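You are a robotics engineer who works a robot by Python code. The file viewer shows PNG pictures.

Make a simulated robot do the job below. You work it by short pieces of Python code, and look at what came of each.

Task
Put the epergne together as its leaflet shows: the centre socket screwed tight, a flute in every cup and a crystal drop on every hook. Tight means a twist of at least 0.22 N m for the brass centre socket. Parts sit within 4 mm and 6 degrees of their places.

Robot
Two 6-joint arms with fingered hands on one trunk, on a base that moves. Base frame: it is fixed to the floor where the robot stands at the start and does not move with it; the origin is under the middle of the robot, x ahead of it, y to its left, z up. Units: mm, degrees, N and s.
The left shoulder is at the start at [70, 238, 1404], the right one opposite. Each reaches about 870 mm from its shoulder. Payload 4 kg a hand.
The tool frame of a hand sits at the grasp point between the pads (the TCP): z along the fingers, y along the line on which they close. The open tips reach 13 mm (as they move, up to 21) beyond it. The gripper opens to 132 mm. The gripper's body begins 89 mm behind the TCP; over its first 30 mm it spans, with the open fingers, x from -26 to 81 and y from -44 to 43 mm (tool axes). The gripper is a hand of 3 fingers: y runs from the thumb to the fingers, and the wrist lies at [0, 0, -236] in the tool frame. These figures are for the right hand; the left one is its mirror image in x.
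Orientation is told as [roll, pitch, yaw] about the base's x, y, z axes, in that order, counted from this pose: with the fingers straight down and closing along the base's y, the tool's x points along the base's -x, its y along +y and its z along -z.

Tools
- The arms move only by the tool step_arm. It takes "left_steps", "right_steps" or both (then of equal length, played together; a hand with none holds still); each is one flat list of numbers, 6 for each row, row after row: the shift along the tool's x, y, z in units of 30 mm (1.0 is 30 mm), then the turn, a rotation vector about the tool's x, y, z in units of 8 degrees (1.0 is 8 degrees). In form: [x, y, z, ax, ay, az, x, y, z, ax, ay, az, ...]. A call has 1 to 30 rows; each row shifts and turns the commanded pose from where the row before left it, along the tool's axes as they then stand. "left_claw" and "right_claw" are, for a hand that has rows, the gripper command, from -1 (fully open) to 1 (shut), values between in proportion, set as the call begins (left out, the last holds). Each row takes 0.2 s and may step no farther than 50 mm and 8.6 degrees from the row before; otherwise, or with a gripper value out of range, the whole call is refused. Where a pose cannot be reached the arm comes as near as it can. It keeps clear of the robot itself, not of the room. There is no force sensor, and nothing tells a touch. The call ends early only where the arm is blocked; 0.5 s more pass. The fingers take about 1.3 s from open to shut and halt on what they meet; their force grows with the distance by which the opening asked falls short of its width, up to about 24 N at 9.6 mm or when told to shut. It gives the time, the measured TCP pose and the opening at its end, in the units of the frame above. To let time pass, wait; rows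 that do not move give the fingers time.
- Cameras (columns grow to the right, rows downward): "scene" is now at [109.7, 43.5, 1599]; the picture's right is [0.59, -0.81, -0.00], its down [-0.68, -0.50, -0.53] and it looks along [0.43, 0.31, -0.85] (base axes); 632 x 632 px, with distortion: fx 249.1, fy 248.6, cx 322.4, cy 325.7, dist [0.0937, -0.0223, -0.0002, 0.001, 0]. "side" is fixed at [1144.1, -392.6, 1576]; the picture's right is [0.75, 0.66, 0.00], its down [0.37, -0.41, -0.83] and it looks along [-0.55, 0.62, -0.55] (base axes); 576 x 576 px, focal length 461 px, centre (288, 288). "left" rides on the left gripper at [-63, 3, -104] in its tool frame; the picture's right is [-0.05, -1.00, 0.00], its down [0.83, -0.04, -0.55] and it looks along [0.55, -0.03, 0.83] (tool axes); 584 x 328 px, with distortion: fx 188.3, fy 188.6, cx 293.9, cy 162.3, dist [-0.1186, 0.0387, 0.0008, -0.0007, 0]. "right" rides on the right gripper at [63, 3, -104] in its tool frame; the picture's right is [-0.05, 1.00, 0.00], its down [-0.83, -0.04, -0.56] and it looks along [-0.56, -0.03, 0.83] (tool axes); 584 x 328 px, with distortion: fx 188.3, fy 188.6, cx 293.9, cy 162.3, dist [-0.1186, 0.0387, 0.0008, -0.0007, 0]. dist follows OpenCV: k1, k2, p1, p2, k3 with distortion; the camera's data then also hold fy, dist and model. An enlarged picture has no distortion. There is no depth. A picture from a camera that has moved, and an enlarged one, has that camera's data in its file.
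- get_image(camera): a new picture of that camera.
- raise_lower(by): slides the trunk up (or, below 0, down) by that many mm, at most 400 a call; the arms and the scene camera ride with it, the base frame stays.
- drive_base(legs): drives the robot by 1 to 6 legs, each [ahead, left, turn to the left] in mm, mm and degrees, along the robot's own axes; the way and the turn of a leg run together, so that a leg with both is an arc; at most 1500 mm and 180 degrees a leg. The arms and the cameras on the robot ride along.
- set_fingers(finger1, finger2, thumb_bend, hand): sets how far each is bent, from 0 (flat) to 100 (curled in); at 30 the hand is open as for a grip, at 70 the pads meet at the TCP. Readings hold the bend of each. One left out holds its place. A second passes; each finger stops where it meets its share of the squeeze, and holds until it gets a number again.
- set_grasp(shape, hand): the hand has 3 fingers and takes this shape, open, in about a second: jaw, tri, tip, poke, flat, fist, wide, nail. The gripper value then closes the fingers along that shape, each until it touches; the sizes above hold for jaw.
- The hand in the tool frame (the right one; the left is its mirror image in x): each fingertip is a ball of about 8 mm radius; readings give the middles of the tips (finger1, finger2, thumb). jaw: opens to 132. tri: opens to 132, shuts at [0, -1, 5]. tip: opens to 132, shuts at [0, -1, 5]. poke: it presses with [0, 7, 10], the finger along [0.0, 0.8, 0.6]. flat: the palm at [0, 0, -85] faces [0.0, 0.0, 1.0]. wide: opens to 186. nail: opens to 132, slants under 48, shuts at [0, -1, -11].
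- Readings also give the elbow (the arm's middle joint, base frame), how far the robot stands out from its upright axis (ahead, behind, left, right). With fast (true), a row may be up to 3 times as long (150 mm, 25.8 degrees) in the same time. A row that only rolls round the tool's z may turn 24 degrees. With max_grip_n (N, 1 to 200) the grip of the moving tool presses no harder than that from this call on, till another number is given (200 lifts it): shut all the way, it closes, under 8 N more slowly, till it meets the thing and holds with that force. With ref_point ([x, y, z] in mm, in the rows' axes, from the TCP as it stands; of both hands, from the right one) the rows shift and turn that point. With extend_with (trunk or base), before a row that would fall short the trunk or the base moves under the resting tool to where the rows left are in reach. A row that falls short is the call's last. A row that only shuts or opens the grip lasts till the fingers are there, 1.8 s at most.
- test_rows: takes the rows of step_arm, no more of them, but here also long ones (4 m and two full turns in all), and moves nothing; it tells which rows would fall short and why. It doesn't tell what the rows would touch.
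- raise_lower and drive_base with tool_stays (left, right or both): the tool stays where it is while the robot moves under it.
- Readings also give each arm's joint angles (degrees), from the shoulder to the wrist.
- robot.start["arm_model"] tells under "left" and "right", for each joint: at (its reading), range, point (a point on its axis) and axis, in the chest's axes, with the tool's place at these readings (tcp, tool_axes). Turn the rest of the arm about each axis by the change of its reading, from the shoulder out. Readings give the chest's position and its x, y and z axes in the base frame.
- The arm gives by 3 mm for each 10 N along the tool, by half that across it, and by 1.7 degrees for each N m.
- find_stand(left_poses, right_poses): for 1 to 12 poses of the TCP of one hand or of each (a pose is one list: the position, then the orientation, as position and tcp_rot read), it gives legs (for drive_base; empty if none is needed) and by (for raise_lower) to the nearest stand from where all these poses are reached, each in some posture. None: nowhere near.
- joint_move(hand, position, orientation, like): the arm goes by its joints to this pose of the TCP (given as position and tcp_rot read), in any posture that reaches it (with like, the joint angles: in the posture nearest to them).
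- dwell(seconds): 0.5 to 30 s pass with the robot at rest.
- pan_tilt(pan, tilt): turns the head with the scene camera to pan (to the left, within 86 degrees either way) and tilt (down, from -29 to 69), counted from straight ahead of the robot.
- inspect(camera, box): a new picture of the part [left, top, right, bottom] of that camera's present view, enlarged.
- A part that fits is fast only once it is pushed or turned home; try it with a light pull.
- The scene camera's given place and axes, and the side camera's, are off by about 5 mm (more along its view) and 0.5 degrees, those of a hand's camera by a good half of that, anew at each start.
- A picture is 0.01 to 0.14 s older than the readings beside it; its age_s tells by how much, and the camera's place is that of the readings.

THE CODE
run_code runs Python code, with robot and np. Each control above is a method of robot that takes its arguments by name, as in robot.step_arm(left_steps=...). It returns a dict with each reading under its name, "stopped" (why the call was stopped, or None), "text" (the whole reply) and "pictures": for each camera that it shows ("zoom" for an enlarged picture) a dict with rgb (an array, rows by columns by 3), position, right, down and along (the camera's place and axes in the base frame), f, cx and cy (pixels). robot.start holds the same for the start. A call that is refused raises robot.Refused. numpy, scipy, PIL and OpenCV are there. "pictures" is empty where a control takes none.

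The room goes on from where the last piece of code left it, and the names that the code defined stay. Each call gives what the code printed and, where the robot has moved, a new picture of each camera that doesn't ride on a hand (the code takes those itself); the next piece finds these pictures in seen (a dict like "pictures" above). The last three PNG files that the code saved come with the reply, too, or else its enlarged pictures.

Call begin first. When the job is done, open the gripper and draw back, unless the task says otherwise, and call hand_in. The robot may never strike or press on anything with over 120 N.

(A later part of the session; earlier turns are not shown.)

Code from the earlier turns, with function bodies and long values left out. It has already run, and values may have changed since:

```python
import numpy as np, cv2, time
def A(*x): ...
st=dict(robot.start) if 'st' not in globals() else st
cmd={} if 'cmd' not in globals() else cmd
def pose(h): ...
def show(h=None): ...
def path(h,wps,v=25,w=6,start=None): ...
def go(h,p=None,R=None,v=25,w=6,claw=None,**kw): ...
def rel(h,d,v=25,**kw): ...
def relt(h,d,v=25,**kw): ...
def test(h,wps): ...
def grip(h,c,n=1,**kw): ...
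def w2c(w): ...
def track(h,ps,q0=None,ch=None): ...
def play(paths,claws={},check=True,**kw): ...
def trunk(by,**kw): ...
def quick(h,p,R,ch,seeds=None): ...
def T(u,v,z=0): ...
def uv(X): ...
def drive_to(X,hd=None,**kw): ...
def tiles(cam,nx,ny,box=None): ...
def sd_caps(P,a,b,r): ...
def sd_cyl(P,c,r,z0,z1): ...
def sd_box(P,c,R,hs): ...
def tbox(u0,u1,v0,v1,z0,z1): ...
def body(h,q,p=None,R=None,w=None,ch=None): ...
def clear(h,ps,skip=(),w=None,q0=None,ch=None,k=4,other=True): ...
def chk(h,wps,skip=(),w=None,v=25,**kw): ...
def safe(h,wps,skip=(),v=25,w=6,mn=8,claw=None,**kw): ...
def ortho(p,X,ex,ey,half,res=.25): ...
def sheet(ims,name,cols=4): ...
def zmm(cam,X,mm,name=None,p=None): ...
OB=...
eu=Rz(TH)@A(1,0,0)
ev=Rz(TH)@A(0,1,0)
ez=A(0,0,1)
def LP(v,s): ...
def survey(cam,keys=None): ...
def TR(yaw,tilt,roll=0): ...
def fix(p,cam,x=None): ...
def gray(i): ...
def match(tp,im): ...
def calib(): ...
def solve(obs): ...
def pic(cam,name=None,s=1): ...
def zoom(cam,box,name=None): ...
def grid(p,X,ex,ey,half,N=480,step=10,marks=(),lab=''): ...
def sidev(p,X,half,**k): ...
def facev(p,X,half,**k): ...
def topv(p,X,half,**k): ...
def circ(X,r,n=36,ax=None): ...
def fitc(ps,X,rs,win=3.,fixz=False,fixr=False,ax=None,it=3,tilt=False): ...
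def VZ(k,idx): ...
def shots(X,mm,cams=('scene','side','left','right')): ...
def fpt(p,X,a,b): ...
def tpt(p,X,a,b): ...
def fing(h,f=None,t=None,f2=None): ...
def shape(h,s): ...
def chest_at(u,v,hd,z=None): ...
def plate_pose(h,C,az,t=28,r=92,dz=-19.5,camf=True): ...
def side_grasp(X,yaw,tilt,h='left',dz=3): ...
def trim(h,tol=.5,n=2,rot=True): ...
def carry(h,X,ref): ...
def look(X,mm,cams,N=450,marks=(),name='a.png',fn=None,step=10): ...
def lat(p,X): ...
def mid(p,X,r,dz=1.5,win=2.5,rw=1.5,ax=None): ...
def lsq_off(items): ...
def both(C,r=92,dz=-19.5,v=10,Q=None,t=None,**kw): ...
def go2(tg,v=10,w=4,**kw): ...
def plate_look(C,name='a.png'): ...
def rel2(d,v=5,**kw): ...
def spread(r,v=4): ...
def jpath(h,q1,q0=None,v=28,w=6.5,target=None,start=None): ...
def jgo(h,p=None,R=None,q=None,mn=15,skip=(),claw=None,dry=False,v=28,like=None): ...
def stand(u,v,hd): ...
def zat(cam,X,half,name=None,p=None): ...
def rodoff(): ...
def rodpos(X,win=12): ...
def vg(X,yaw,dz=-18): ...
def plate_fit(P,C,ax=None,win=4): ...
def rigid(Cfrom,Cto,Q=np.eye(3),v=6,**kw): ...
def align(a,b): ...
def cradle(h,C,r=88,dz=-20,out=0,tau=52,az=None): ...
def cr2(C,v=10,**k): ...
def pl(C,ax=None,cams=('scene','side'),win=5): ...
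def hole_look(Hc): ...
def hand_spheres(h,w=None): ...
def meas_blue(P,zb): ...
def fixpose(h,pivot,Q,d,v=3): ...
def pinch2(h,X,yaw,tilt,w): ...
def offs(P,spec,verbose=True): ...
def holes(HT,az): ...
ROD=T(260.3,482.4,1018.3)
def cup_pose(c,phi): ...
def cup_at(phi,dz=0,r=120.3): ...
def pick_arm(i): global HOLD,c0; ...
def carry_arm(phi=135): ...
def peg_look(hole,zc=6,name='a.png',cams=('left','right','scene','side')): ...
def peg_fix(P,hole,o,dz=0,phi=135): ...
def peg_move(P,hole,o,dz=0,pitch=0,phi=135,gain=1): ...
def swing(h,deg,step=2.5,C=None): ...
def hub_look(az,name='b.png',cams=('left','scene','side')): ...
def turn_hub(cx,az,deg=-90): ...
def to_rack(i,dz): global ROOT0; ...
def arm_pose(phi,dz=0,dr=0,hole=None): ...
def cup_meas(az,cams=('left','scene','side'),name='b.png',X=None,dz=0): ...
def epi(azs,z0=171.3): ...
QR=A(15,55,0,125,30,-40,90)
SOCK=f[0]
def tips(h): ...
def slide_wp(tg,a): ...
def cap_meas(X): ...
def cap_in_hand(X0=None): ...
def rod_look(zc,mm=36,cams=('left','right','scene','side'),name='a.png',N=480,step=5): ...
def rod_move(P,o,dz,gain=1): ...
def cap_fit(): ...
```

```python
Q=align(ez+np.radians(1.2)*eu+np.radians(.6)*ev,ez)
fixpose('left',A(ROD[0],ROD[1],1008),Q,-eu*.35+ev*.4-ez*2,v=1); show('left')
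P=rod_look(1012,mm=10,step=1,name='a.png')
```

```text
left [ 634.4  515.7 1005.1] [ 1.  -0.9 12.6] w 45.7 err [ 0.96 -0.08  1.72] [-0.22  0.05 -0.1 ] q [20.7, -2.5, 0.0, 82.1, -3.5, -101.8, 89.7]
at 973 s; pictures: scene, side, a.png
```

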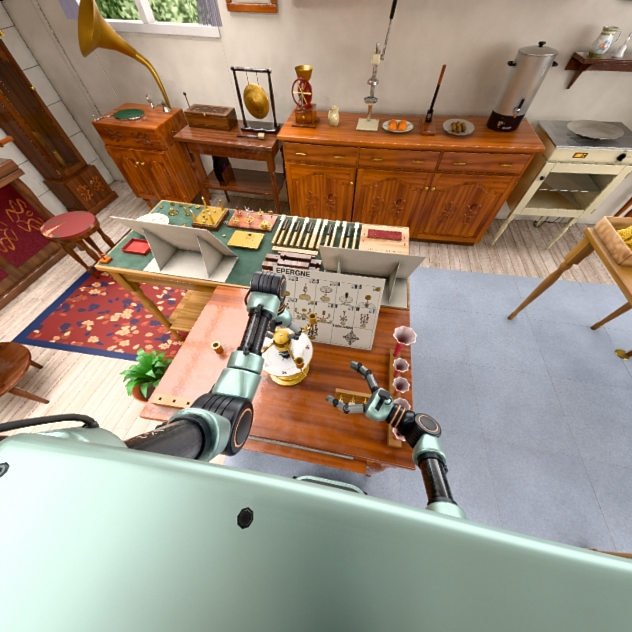

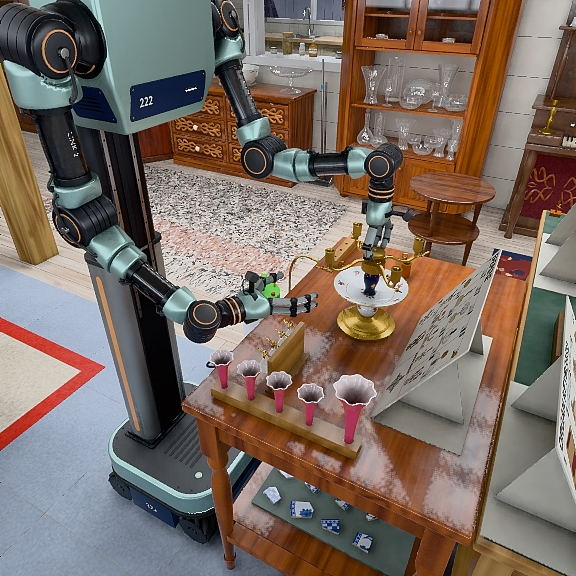

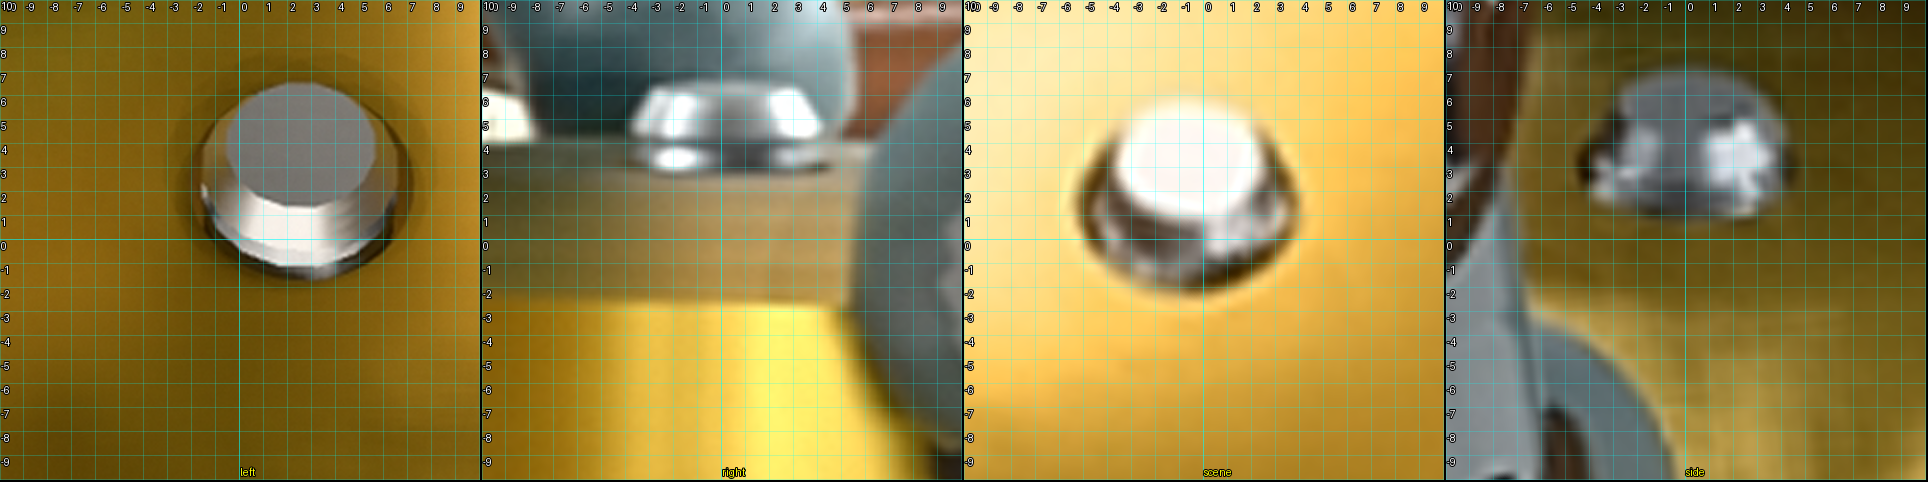

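```python
rel('left',-ez*4.5-ev*.1,v=1); show('left')
P=rod_look(1000,name='b.png')
```

```text
left [ 634.5  514.3 1000.4] [ 1.  -0.8 12.6] w 45.7 err [ 1.04 -1.38  1.52] [-0.24  0.15 -0.1 ] q [20.7, -2.6, 0.0, 81.2, -3.5, -101.0, 89.8]
at 974 s; pictures: scene, side, b.png
```

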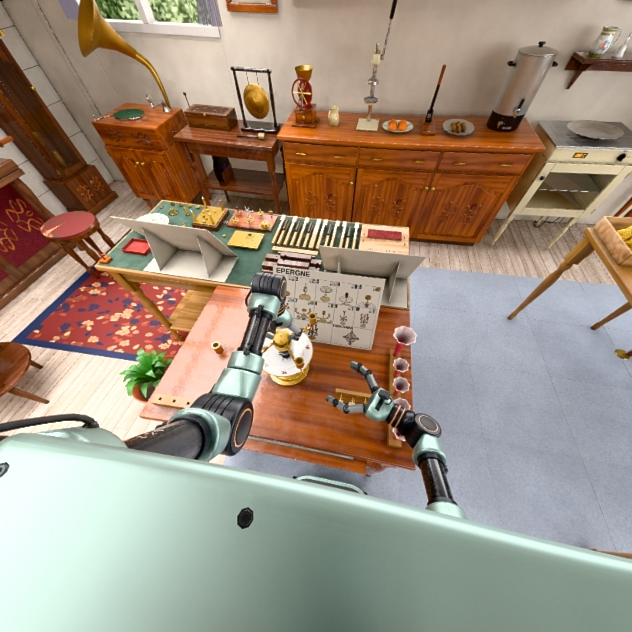

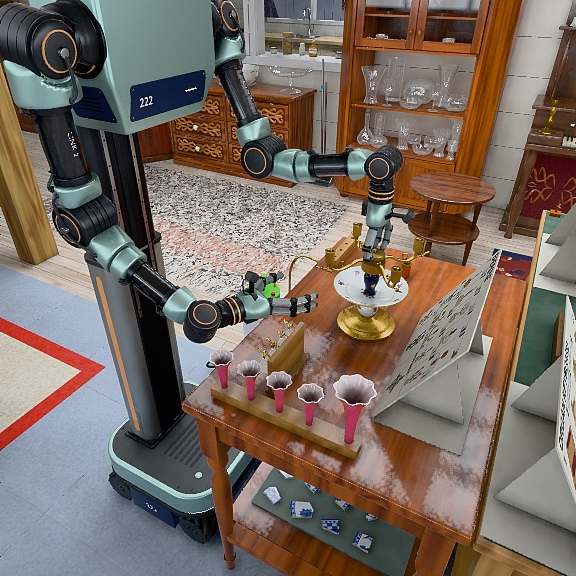

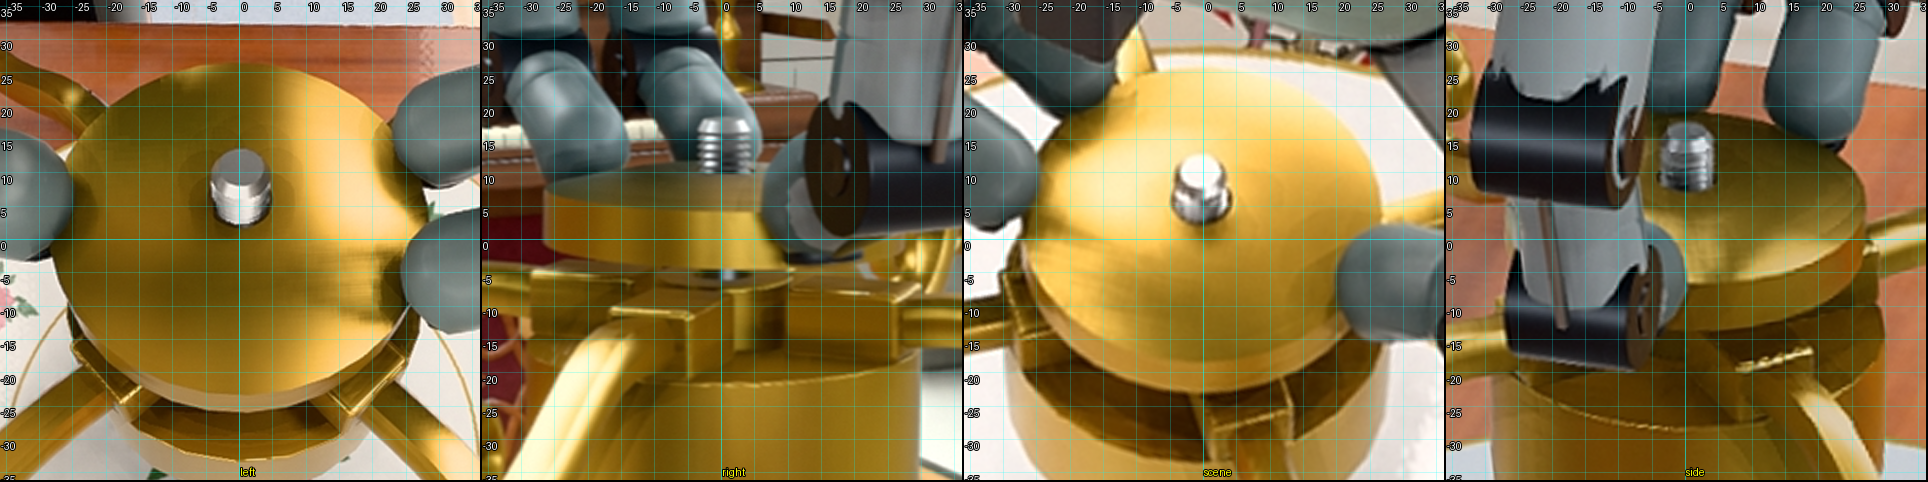

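```python
rel('left',-ez*5,v=1); show('left')
P=rod_look(1000,name='b.png')
```

```text
left [635.1 515.7 994.9] [ 1.  -0.9 12.6] w 45.7 err [1.64 0.02 1.02] [-0.22  0.05 -0.1 ] q [20.7, -2.5, 0.0, 80.4, -3.5, -100.0, 89.9]
at 976 s; pictures: scene, side, b.png
```

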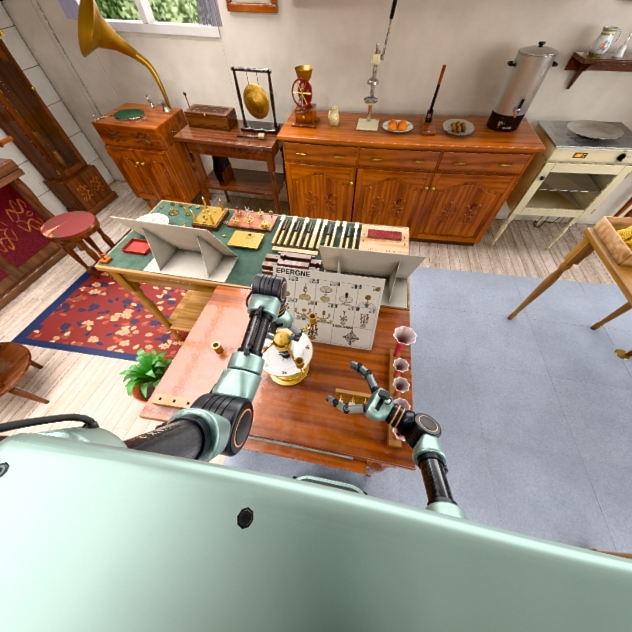

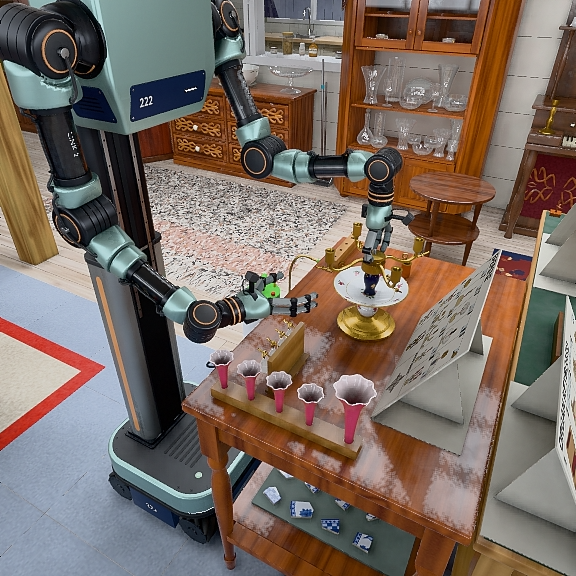

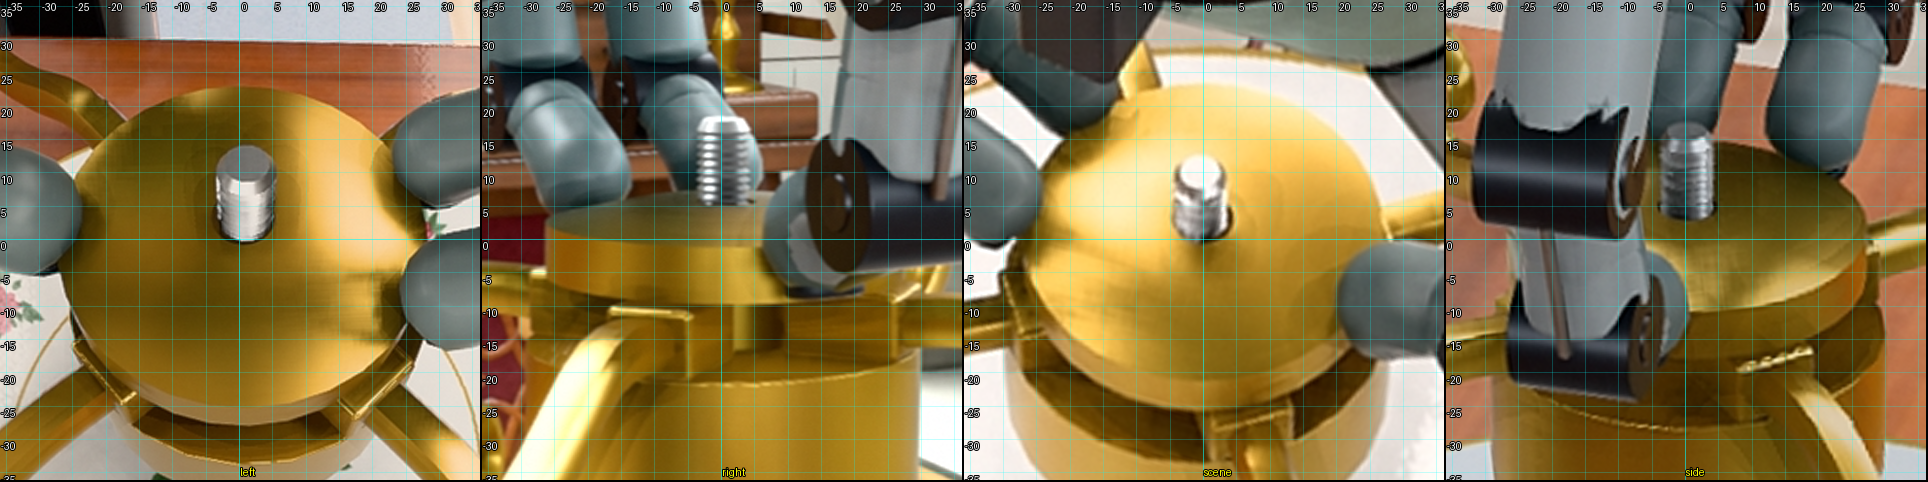

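```python
grip('left',w2c(57),n=3); rel('left',ez*55,v=8); shape('left','jaw'); grip('left',w2c(56),n=2); show('left')
OB['capE']=('cyl',ROD,27,993,1005)
P=rod_look(1000,name='b.png')
f=fitc([P['scene'],P['side']],A(ROD[0],ROD[1],1001.5),[27],2.5,it=5,tilt=True); print(uv(f[0]),f[1:3],np.degrees([f[3]@eu,f[3]@ev]))
```

```text
left [ 633.8  515.5 1051.8] [ 1.  -0.8 12.6] w 51.0 err [ 0.34 -0.18  2.92] [-0.24  0.15 -0.1 ] q [22.3, -2.8, 0.0, 88.2, -3.8, -109.6, 89.3]
[ 260.44  482.53 1002.32] (array([26.94]), np.float64(0.81)) [ 0.02 -0.14]
at 982 s; pictures: scene, side, b.png
```

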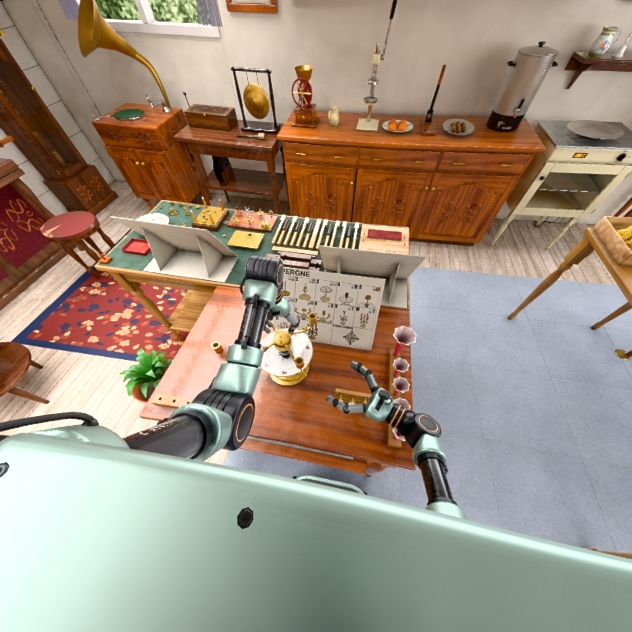

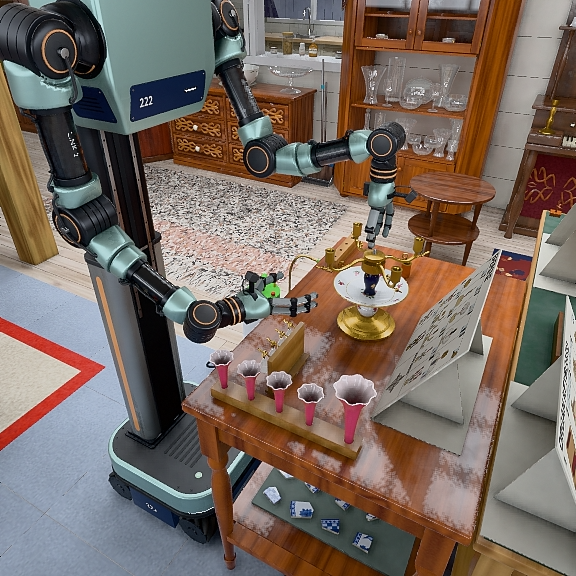

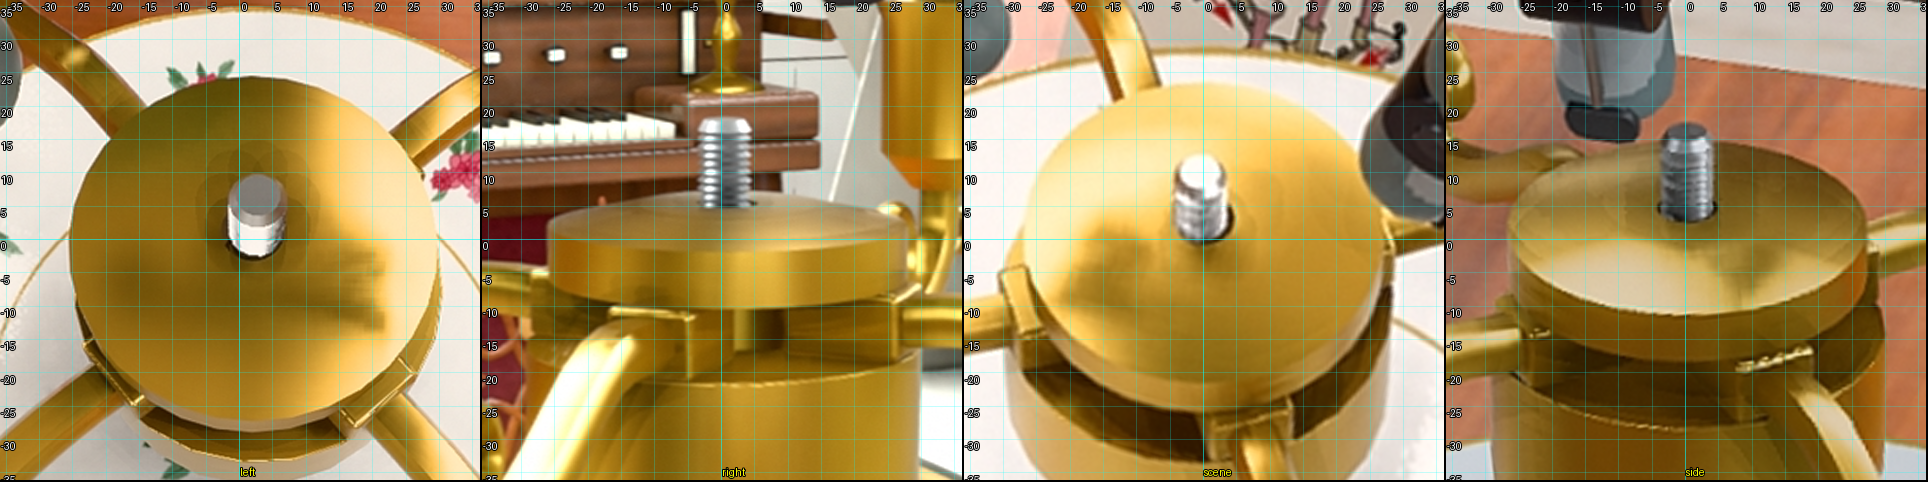

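```python
p,R=cmd['right']; safe('right',[(p-R[:,2]*40+ez*70-ev*40,None)],mn=15); jgo('right',q=QR)
Rs=TR(0,0)
safe('left',[(T(260,640,1062),Rs),(T(255,760,1000),Rs)],mn=10)
trunk(1320-st['chest position'][2],tool_stays='left')
chk('left',[(A(SOCK[0],SOCK[1],865),Rs),(A(SOCK[0],SOCK[1],815),Rs)],skip=('socket',))
safe('left',[(A(SOCK[0],SOCK[1],862),Rs)],mn=10); trim('left',n=1); show('left')
Ps={c:zmm(c,SOCK-ez*15,40) for c in ('left','scene','side')}
fl=fitc([Ps['left']],SOCK,[17.1,11.45],2.5,it=4,fixz=True); print(uv(fl[0]),fl[1:],uv(SOCK))
sheet([facev(p,SOCK-ez*20,40,N=500,lab=c,marks=[circ(fl[0],17)]) for c,p in Ps.items()],'a.png',3)
```

```text
left q [ 40.  29.   0.  37.  22. -81.  67.] err 0.0 margin 2.9 jump 6.3 [('table', (22, 'ftip', 9)), ('E1h', (96, 'fore', 9)), ('E1cup', (97, 'fore', 9)), ('E1b', (130, 'fore', 9))]
left [587.3 810.  861.5] [-0.2  0.4 13.1] w 55.7 err [-2.19  0.17 -0.5 ] [-0.28  0.35  0.3 ] q [37.0, 31.3, 0.0, 49.5, 24.6, -91.1, 70.3]
[280.41 779.2  829.45] (array([17.07, 11.49]), np.float64(0.95)) [281.26 779.89 829.45]
at 1000 s; pictures: scene, side, a.png
```

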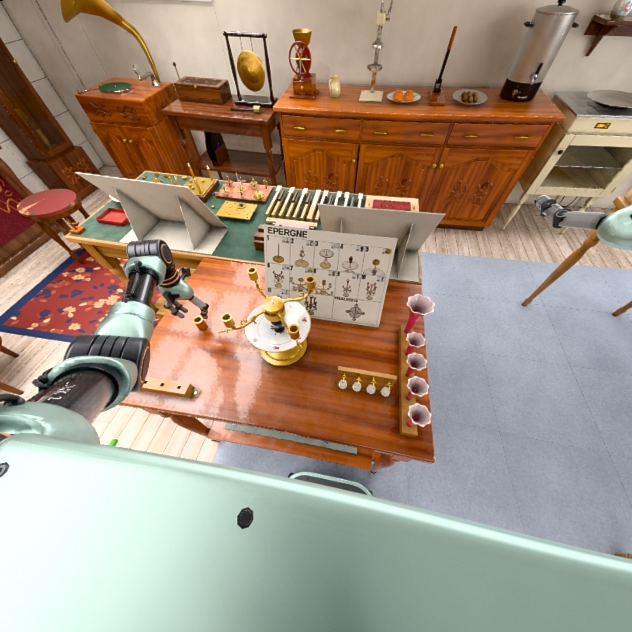

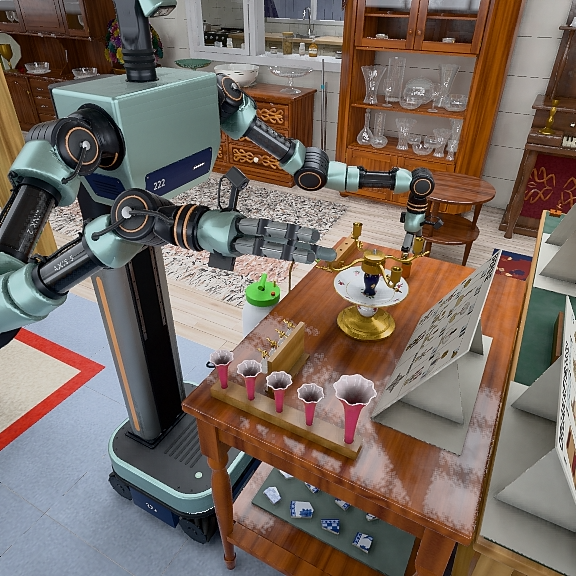

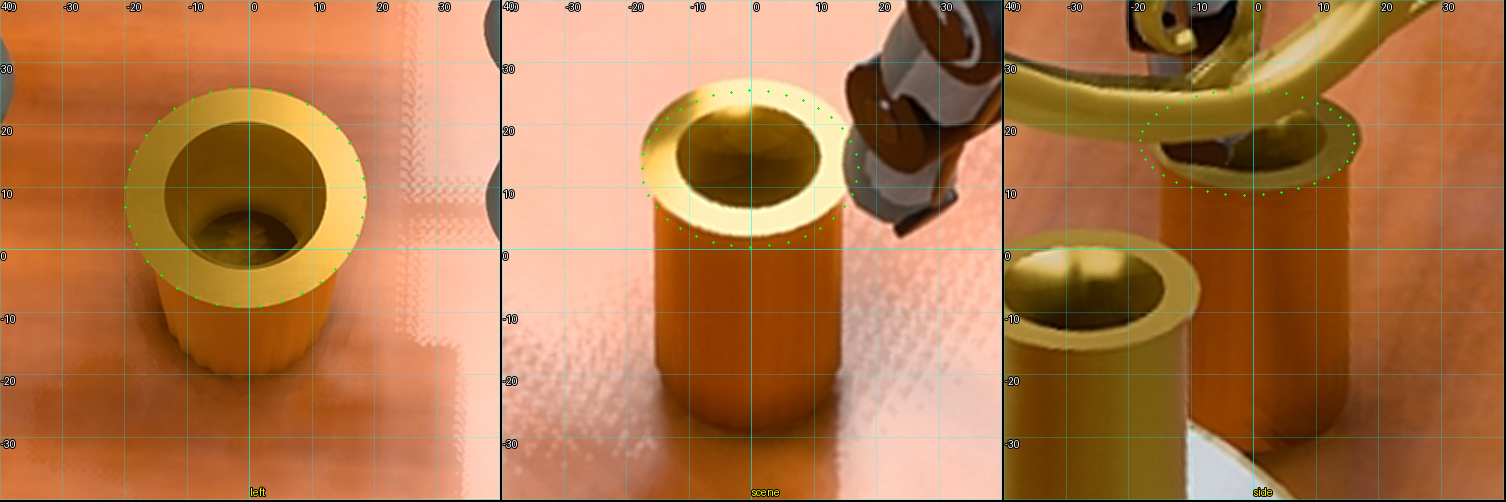

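```python
pg=T(281.2,779.7,816.5)-Rs[:,1]*1.5
go('left',pg+ez*8,Rs,v=10); trim('left',n=1); go('left',pg,v=3); show('left')
z=zmm('left',SOCK,30); fl=fitc([z],SOCK,[17.1,11.45],2.5,it=4,fixz=True); p,R=pose('left'); e=R.T@(fl[0]-p); print('socket in hand',e,fl[1:])
if abs(e[0])>.8 or abs(e[1]-1.5)>1.2: relt('left',[e[0]*.7,(e[1]-1.5)*.7,0],v=2)
grip('left',1,n=1,max_grip_n=12); grip('left',1,n=3); show('left'); print(st['left_fingertips'])
HOLD=pose('left'); OB.pop('socket')
rel('left',[0,0,30],v=5); show('left')
def sock_in_hand(name='a.png',cams=('left','scene','side')):
    p,R=pose('left'); X=p+R@A(0,1.5,-13); P={c:zmm(c,X-ez*20,42) for c in cams}; P={c:q for c,q in P.items() if q}
    f=fitc([P['left']],X,[17.1,11.45],3,it=5,fixr=True,tilt=True); print('in hand',R.T@(f[0]-p),f[2],'tilt uv',np.degrees([f[3]@eu,f[3]@ev]))
    sheet([facev(q,X-ez*20,40,N=480,step=5,lab=c,marks=[circ(f[0],17.1),circ(f[0]-ez*49,15)]) for c,q in P.items()],name,4); return P,f
P,f=sock_in_hand()
```

```text
left [590.2 810.5 816.1] [ 0.4  0.  12.6] w 55.7 err [ 0.4   2.34 -0.4 ] [ 0.39  0.09 -0.2 ] q [39.6, 28.7, 0.0, 38.0, 21.6, -81.6, 67.1]
socket in hand [  2.68   0.54 -13.35] (array([17.24, 11.61]), np.float64(0.99))
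left [588.7 808.  814.3] [ 0.4  0.  12.6] w 22.8 err [ 0.57  0.91 -2.2 ] [ 0.39  0.09 -0.2 ] q [38.5, 28.8, 0.0, 39.6, 22.0, -82.2, 67.6]
[[-12.3, 20.4, 4.2], [11.8, 18.0, 5.4], [0.3, -17.6, 3.8]]
left [588.  807.6 845.9] [ 0.4  0.  12.6] w 22.5 err [-0.13  0.51 -0.6 ] [ 0.39  0.09 -0.2 ] q [36.3, 30.5, 0.0, 48.2, 23.8, -88.4, 69.7]
in hand [ 6.55  2.87 -3.1 ] 0.4 tilt uv [ 5.17 17.  ]
at 1008 s; pictures: scene, side, a.png
```

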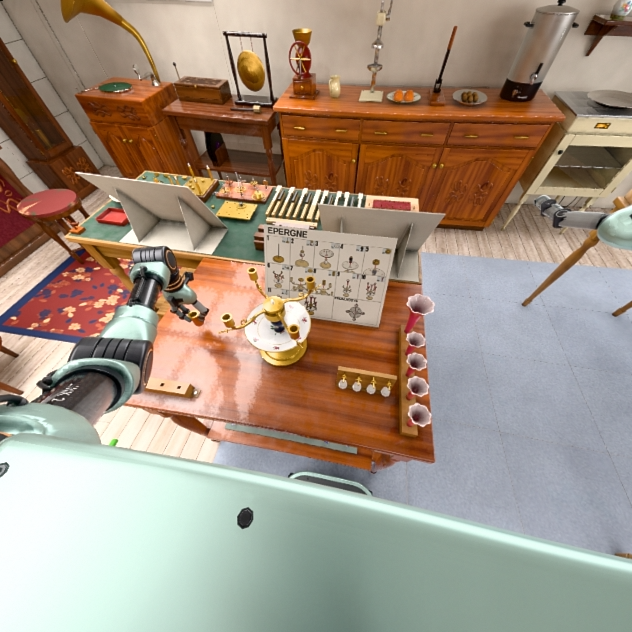

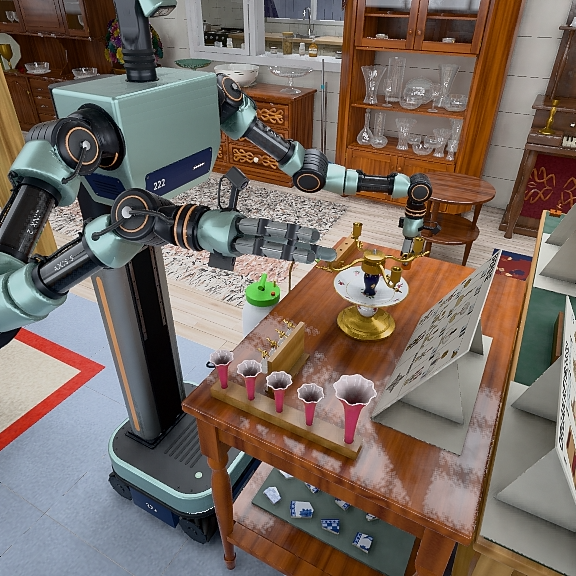

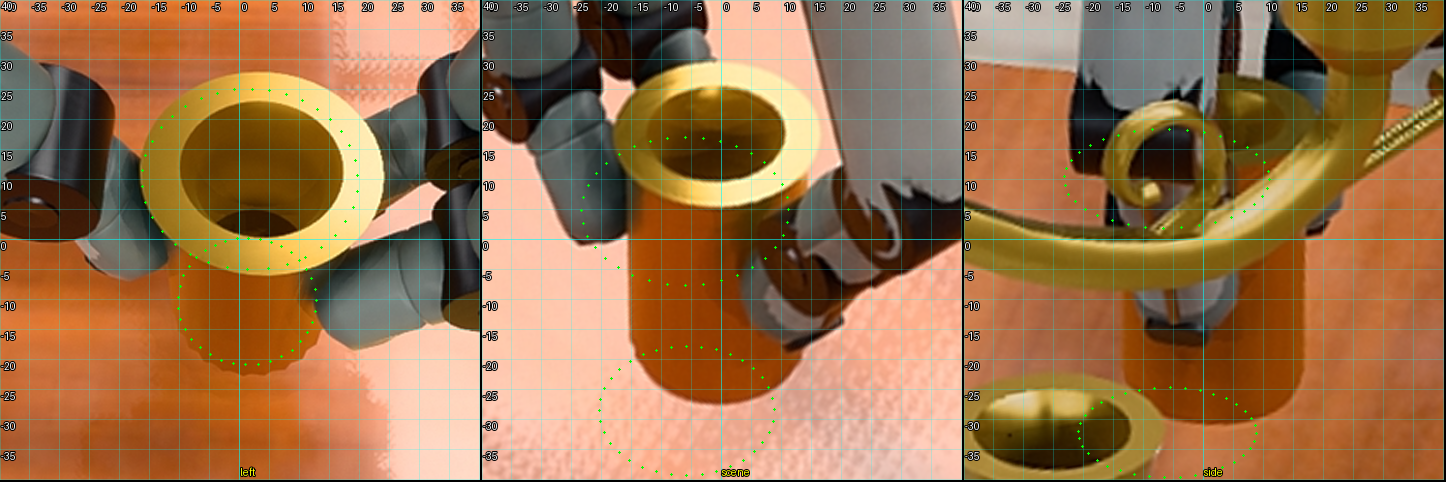

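```python
safe('left',[(T(255,760,990),Rs)],mn=10)
trunk(1492-st['chest position'][2],tool_stays='left')
pv,Rv=T(150,265,990),TR(65,88,180)
jgo('right',pv+ez*60-ev*30,Rv,like=[-11,-6,0,73,97,-60,-31],claw=w2c(110)); safe('right',[(pv,Rv)],mn=20)
R1=TR(68,0); hs=A(-1.3,2.5,0)
ph=A(ROD[0],ROD[1],1018.3+34+6)-R1@hs
ps=path('left',[(T(258,700,1064),TR(30,0)),(T(260,580,1064),R1),(ph+ez*4,R1),(ph,R1)],v=18); print(track('left',ps),clear('left',ps,skip=('rod','capE')))
print(test('left',[(T(258,700,1064),TR(30,0)),(ph,R1)]+[(None,TR(68-60*k,0)) for k in range(1,6)]+[(None,TR(68-320,0))]))
```

```text
(array([  24.03,   -2.4 ,    0.  ,   86.75,   -2.36, -110.74,  157.91]), np.float64(0.1), np.float64(3.5), np.float64(6.9)) [('E1cup', (44, 'f', 15)), ('E1r', (49, 'ftip', 22)), ('E2r', (50, 'ftip', 22)), ('E3r', (50, 'thtip', 22))]
every row is in reach
left fingertips at the last pose, as now bent (base frame): [[615.0, 513.0, 1056.0], [627.0, 492.0, 1056.0], [653.0, 521.0, 1056.0]]
at 1021 s; pictures: scene, side
```

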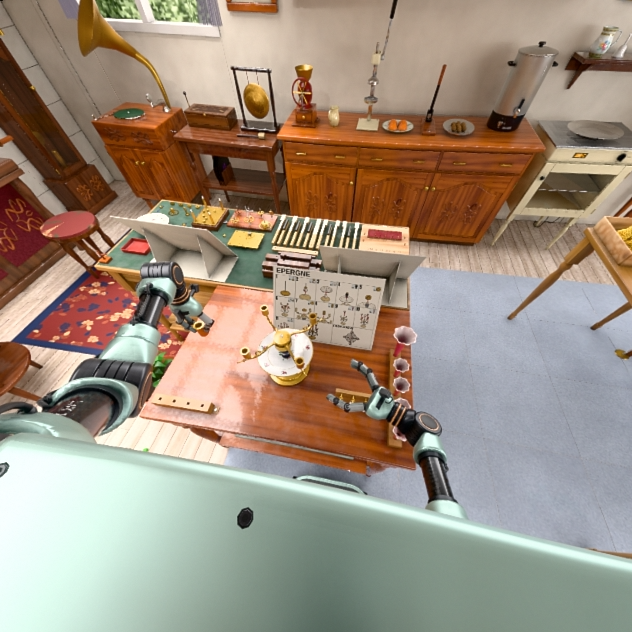

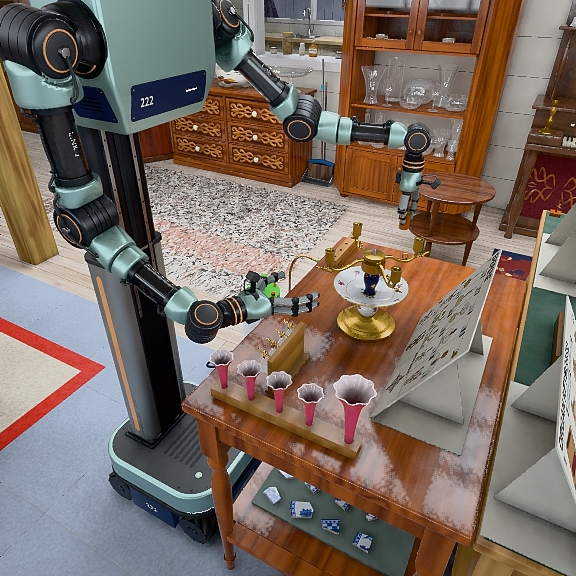

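```python
play({'left':ps}); trim('left',n=1); show('left')
P=rod_look(1038,mm=38,N=480)
```

```text
left [ 637.6  513.9 1058.5] [-0.1  0.1 80.9] w 23.1 err [0.38 0.5  0.2 ] [-0.11 -0.08  0.1 ] q [23.8, -2.5, 0.0, 87.5, -2.4, -111.1, 158.1]
at 1027 s; pictures: scene, side, a.png
```

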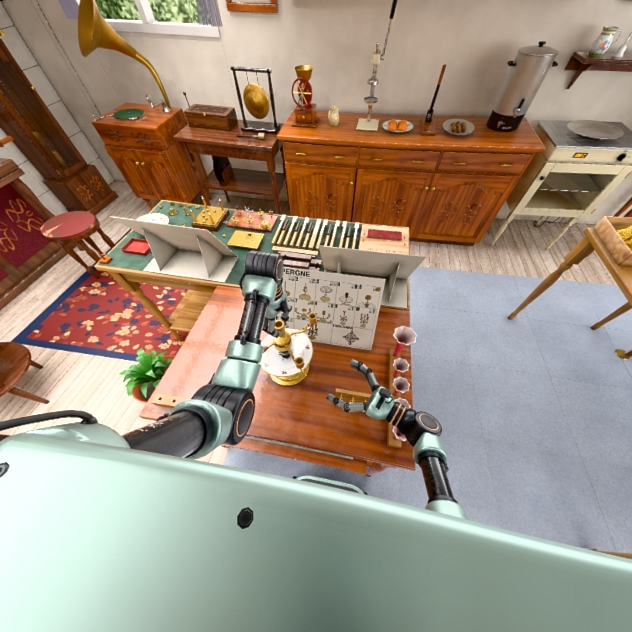

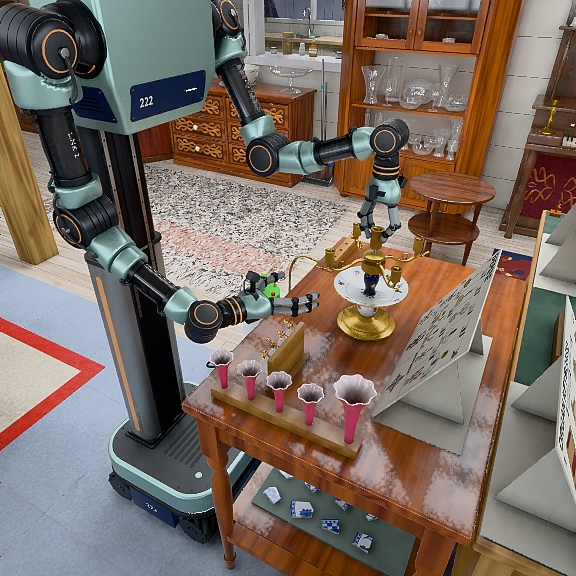

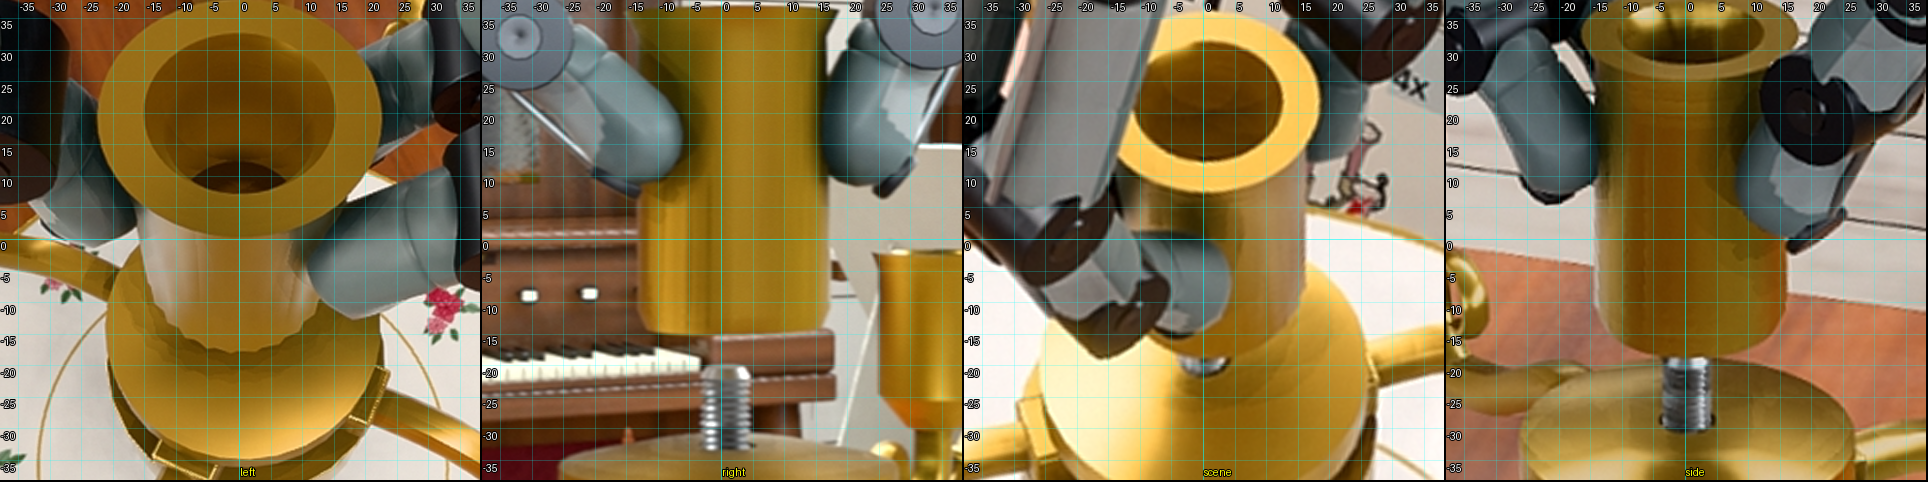

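```python
def sock_off(P,zb,cams=('right','side','scene')):
    o={}
    for c in cams:
        p=P[c]; C=A(ROD[0],ROD[1],0)
        ro=mid(p,C+ez*1010,3.9,2,win=2.5,rw=.4) if c!='scene' else mid(p,C+ez*1001,27,1,win=2,rw=.5)
        lo=mid(p,C+ez*(zb+8),15,3,win=4,rw=.5); hi=mid(p,C+ez*(zb+20),15,2,win=4,rw=.5)
        print(c,'rod',ro,'low',lo,'high',hi); o[c]=lo[0]-ro[0]
    return o
o=sock_off(P,1024); print(o)
rod_move(P,{'left':-.8,'right':1.3,'scene':1.3,'side':.4},-3.8,.95)
P=rod_look(1030,mm=30,N=480,step=2); o=sock_off(P,1020); print(o)
```

```text
right rod (np.float64(0.6), np.float64(3.85), 150, 202) low (np.float64(3.0), np.float64(14.5), 50, 89) high (np.float64(1.7), np.float64(15.2), 67, 149)
side rod (np.float64(-0.45), np.float64(3.5), 47, 157) low (np.float64(1.1), np.float64(14.95), 100, 281) high (np.float64(0.55), np.float64(14.85), 147, 27)
scene rod (np.float64(0.65), np.float64(27.45), 70, 145) low (np.float64(0.7), np.float64(15.45), 12, 222) high (np.float64(0.85), np.float64(15.15), 179, 177)
{'right': np.float64(2.4), 'side': np.float64(1.55), 'scene': np.float64(0.04999999999999993)}
off uv 0.6998087660379975 -1.0843166628802792 res [-0.25 -0.21 -0.01 -0.04]
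left [ 635.2  514.6 1053.3] [ 0.  0. 81.] w 23.1 err [-1.14  0.34 -1.2 ] [0.  0.  0.2] q [23.4, -2.2, 0.0, 87.1, -2.1, -110.4, 158.1]
right rod (np.float64(0.65), np.float64(3.8), 78, 188) low (np.float64(0.35), np.float64(15.15), 50, 122) high (np.float64(0.7), np.float64(14.85), 42, 212)
side rod (np.float64(-0.35), np.float64(3.5), 90, 201) low (np.float64(0.8), np.float64(15.3), 120, 180) high (np.float64(0.65), np.float64(14.9), 167, 26)
scene rod (np.float64(0.3), np.float64(27.2), 66, 116) low (np.float64(3.4), np.float64(15.45), 144, 25) high (np.float64(-1.15), np.float64(15.2), 164, 210)
{'right': np.float64(-0.30000000000000004), 'side': np.float64(1.15), 'scene': np.float64(3.1)}
at 1028 s; pictures: scene, side, a.png
```

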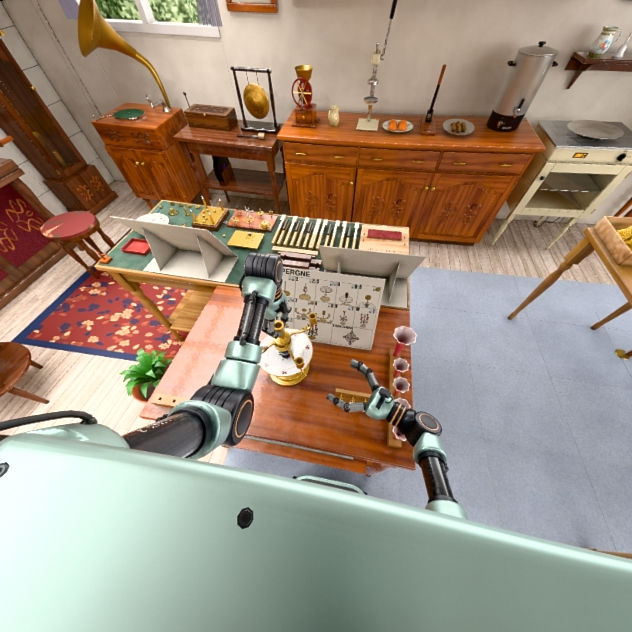

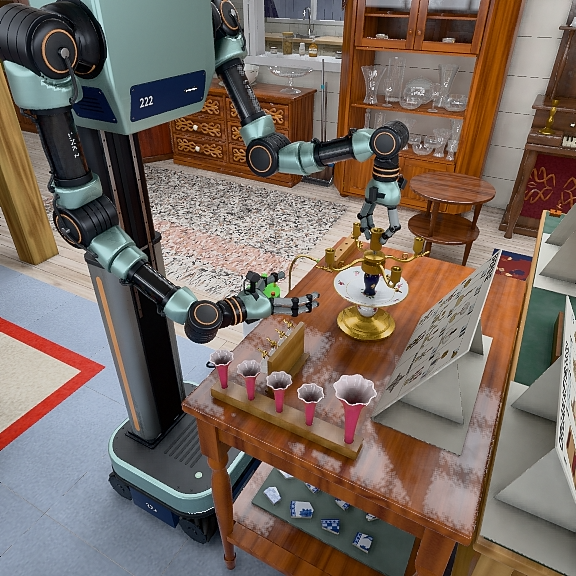

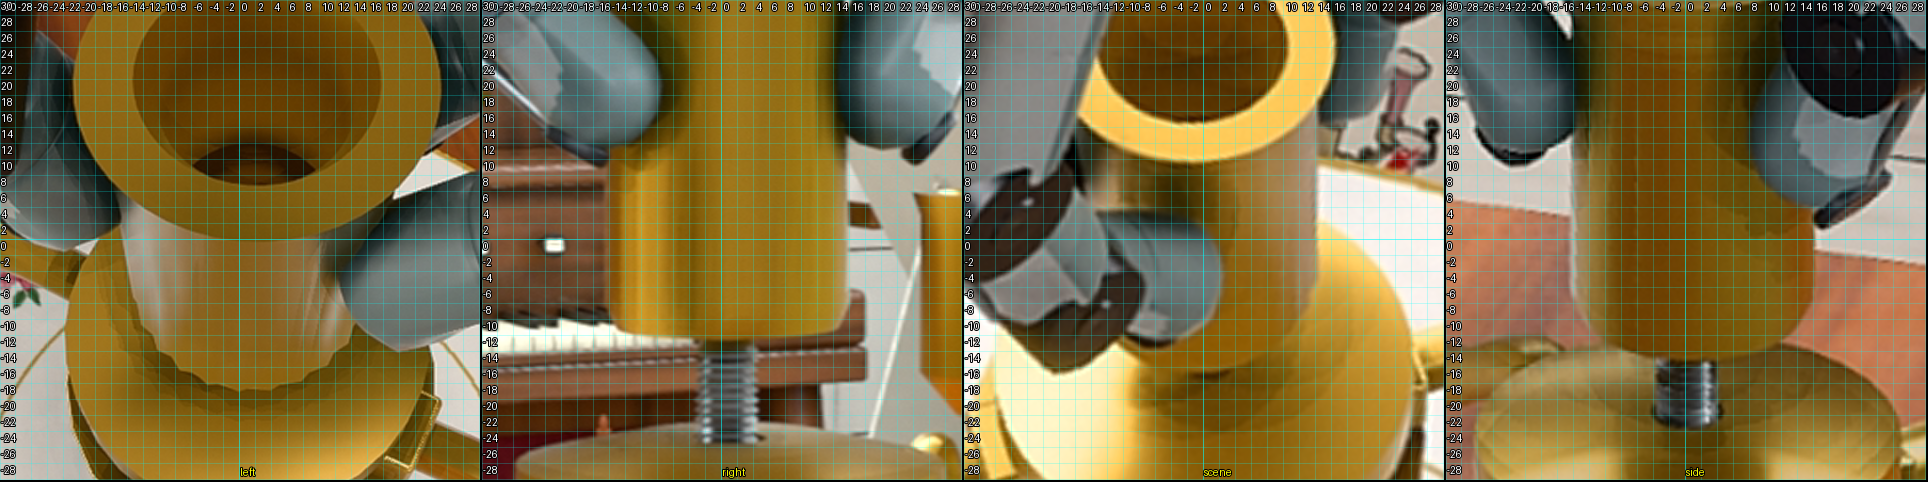

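```python
rod_move(P,{'left':.5,'right':0,'scene':-.5,'side':.6},-5,.8)
P=rod_look(1025,mm=30,N=480,step=2)
```

```text
off uv 0.19892413195379616 0.8205661282283419 res [-0.41 -0.17 -0.13 -0.18]
left [ 636.5  513.3 1049.8] [-0.1  0.  81. ] w 23.1 err [ 0.17 -0.28  0.3 ] [-0.02 -0.1   0.2 ] q [23.3, -2.3, 0.0, 86.4, -2.2, -109.6, 158.1]
at 1029 s; pictures: scene, side, a.png
```

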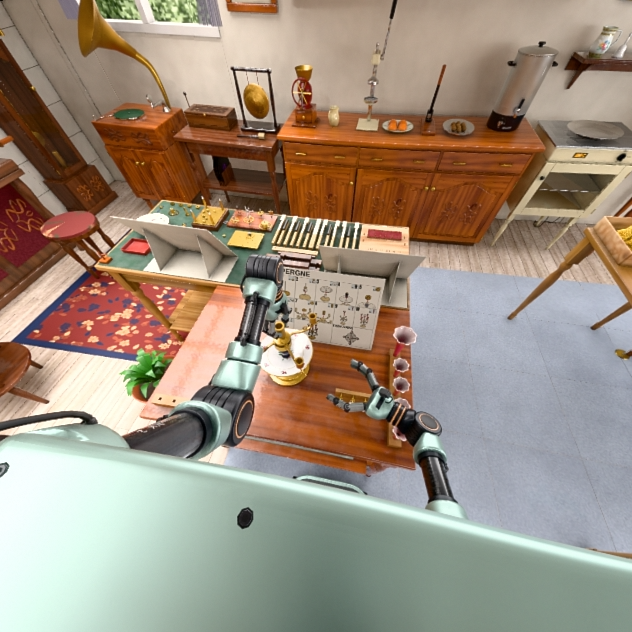

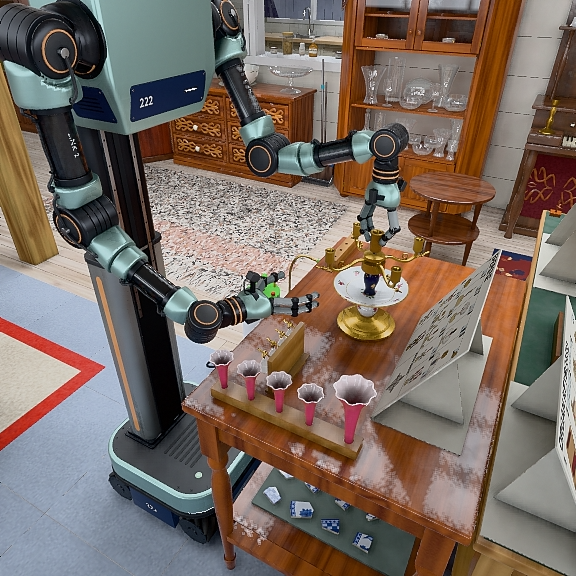

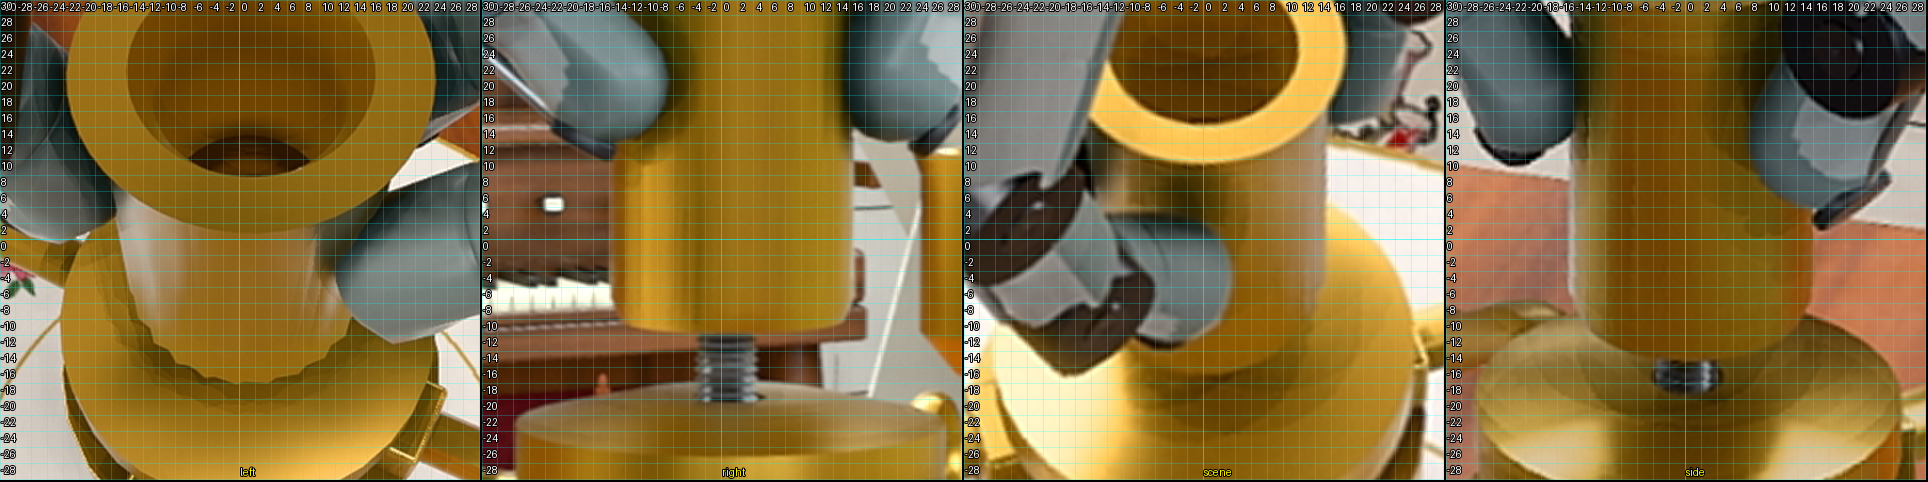

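```python
rel('left',-eu*.4+ev*.3-ez*3.5,v=1); show('left')
P=rod_look(1025,mm=30,N=480,step=2); print(st['left_fingertips'])
```

```text
left [ 637.1  514.4 1046.4] [-0.1  0.1 80.9] w 23.1 err [1.23 0.62 0.4 ] [-0.11 -0.08  0.1 ] q [23.1, -2.3, 0.0, 86.2, -2.2, -109.1, 158.1]
[[-11.8, 19.3, 3.9], [12.4, 18.4, 4.1], [0.3, -17.6, 3.8]]
at 1030 s; pictures: scene, side, a.png
```

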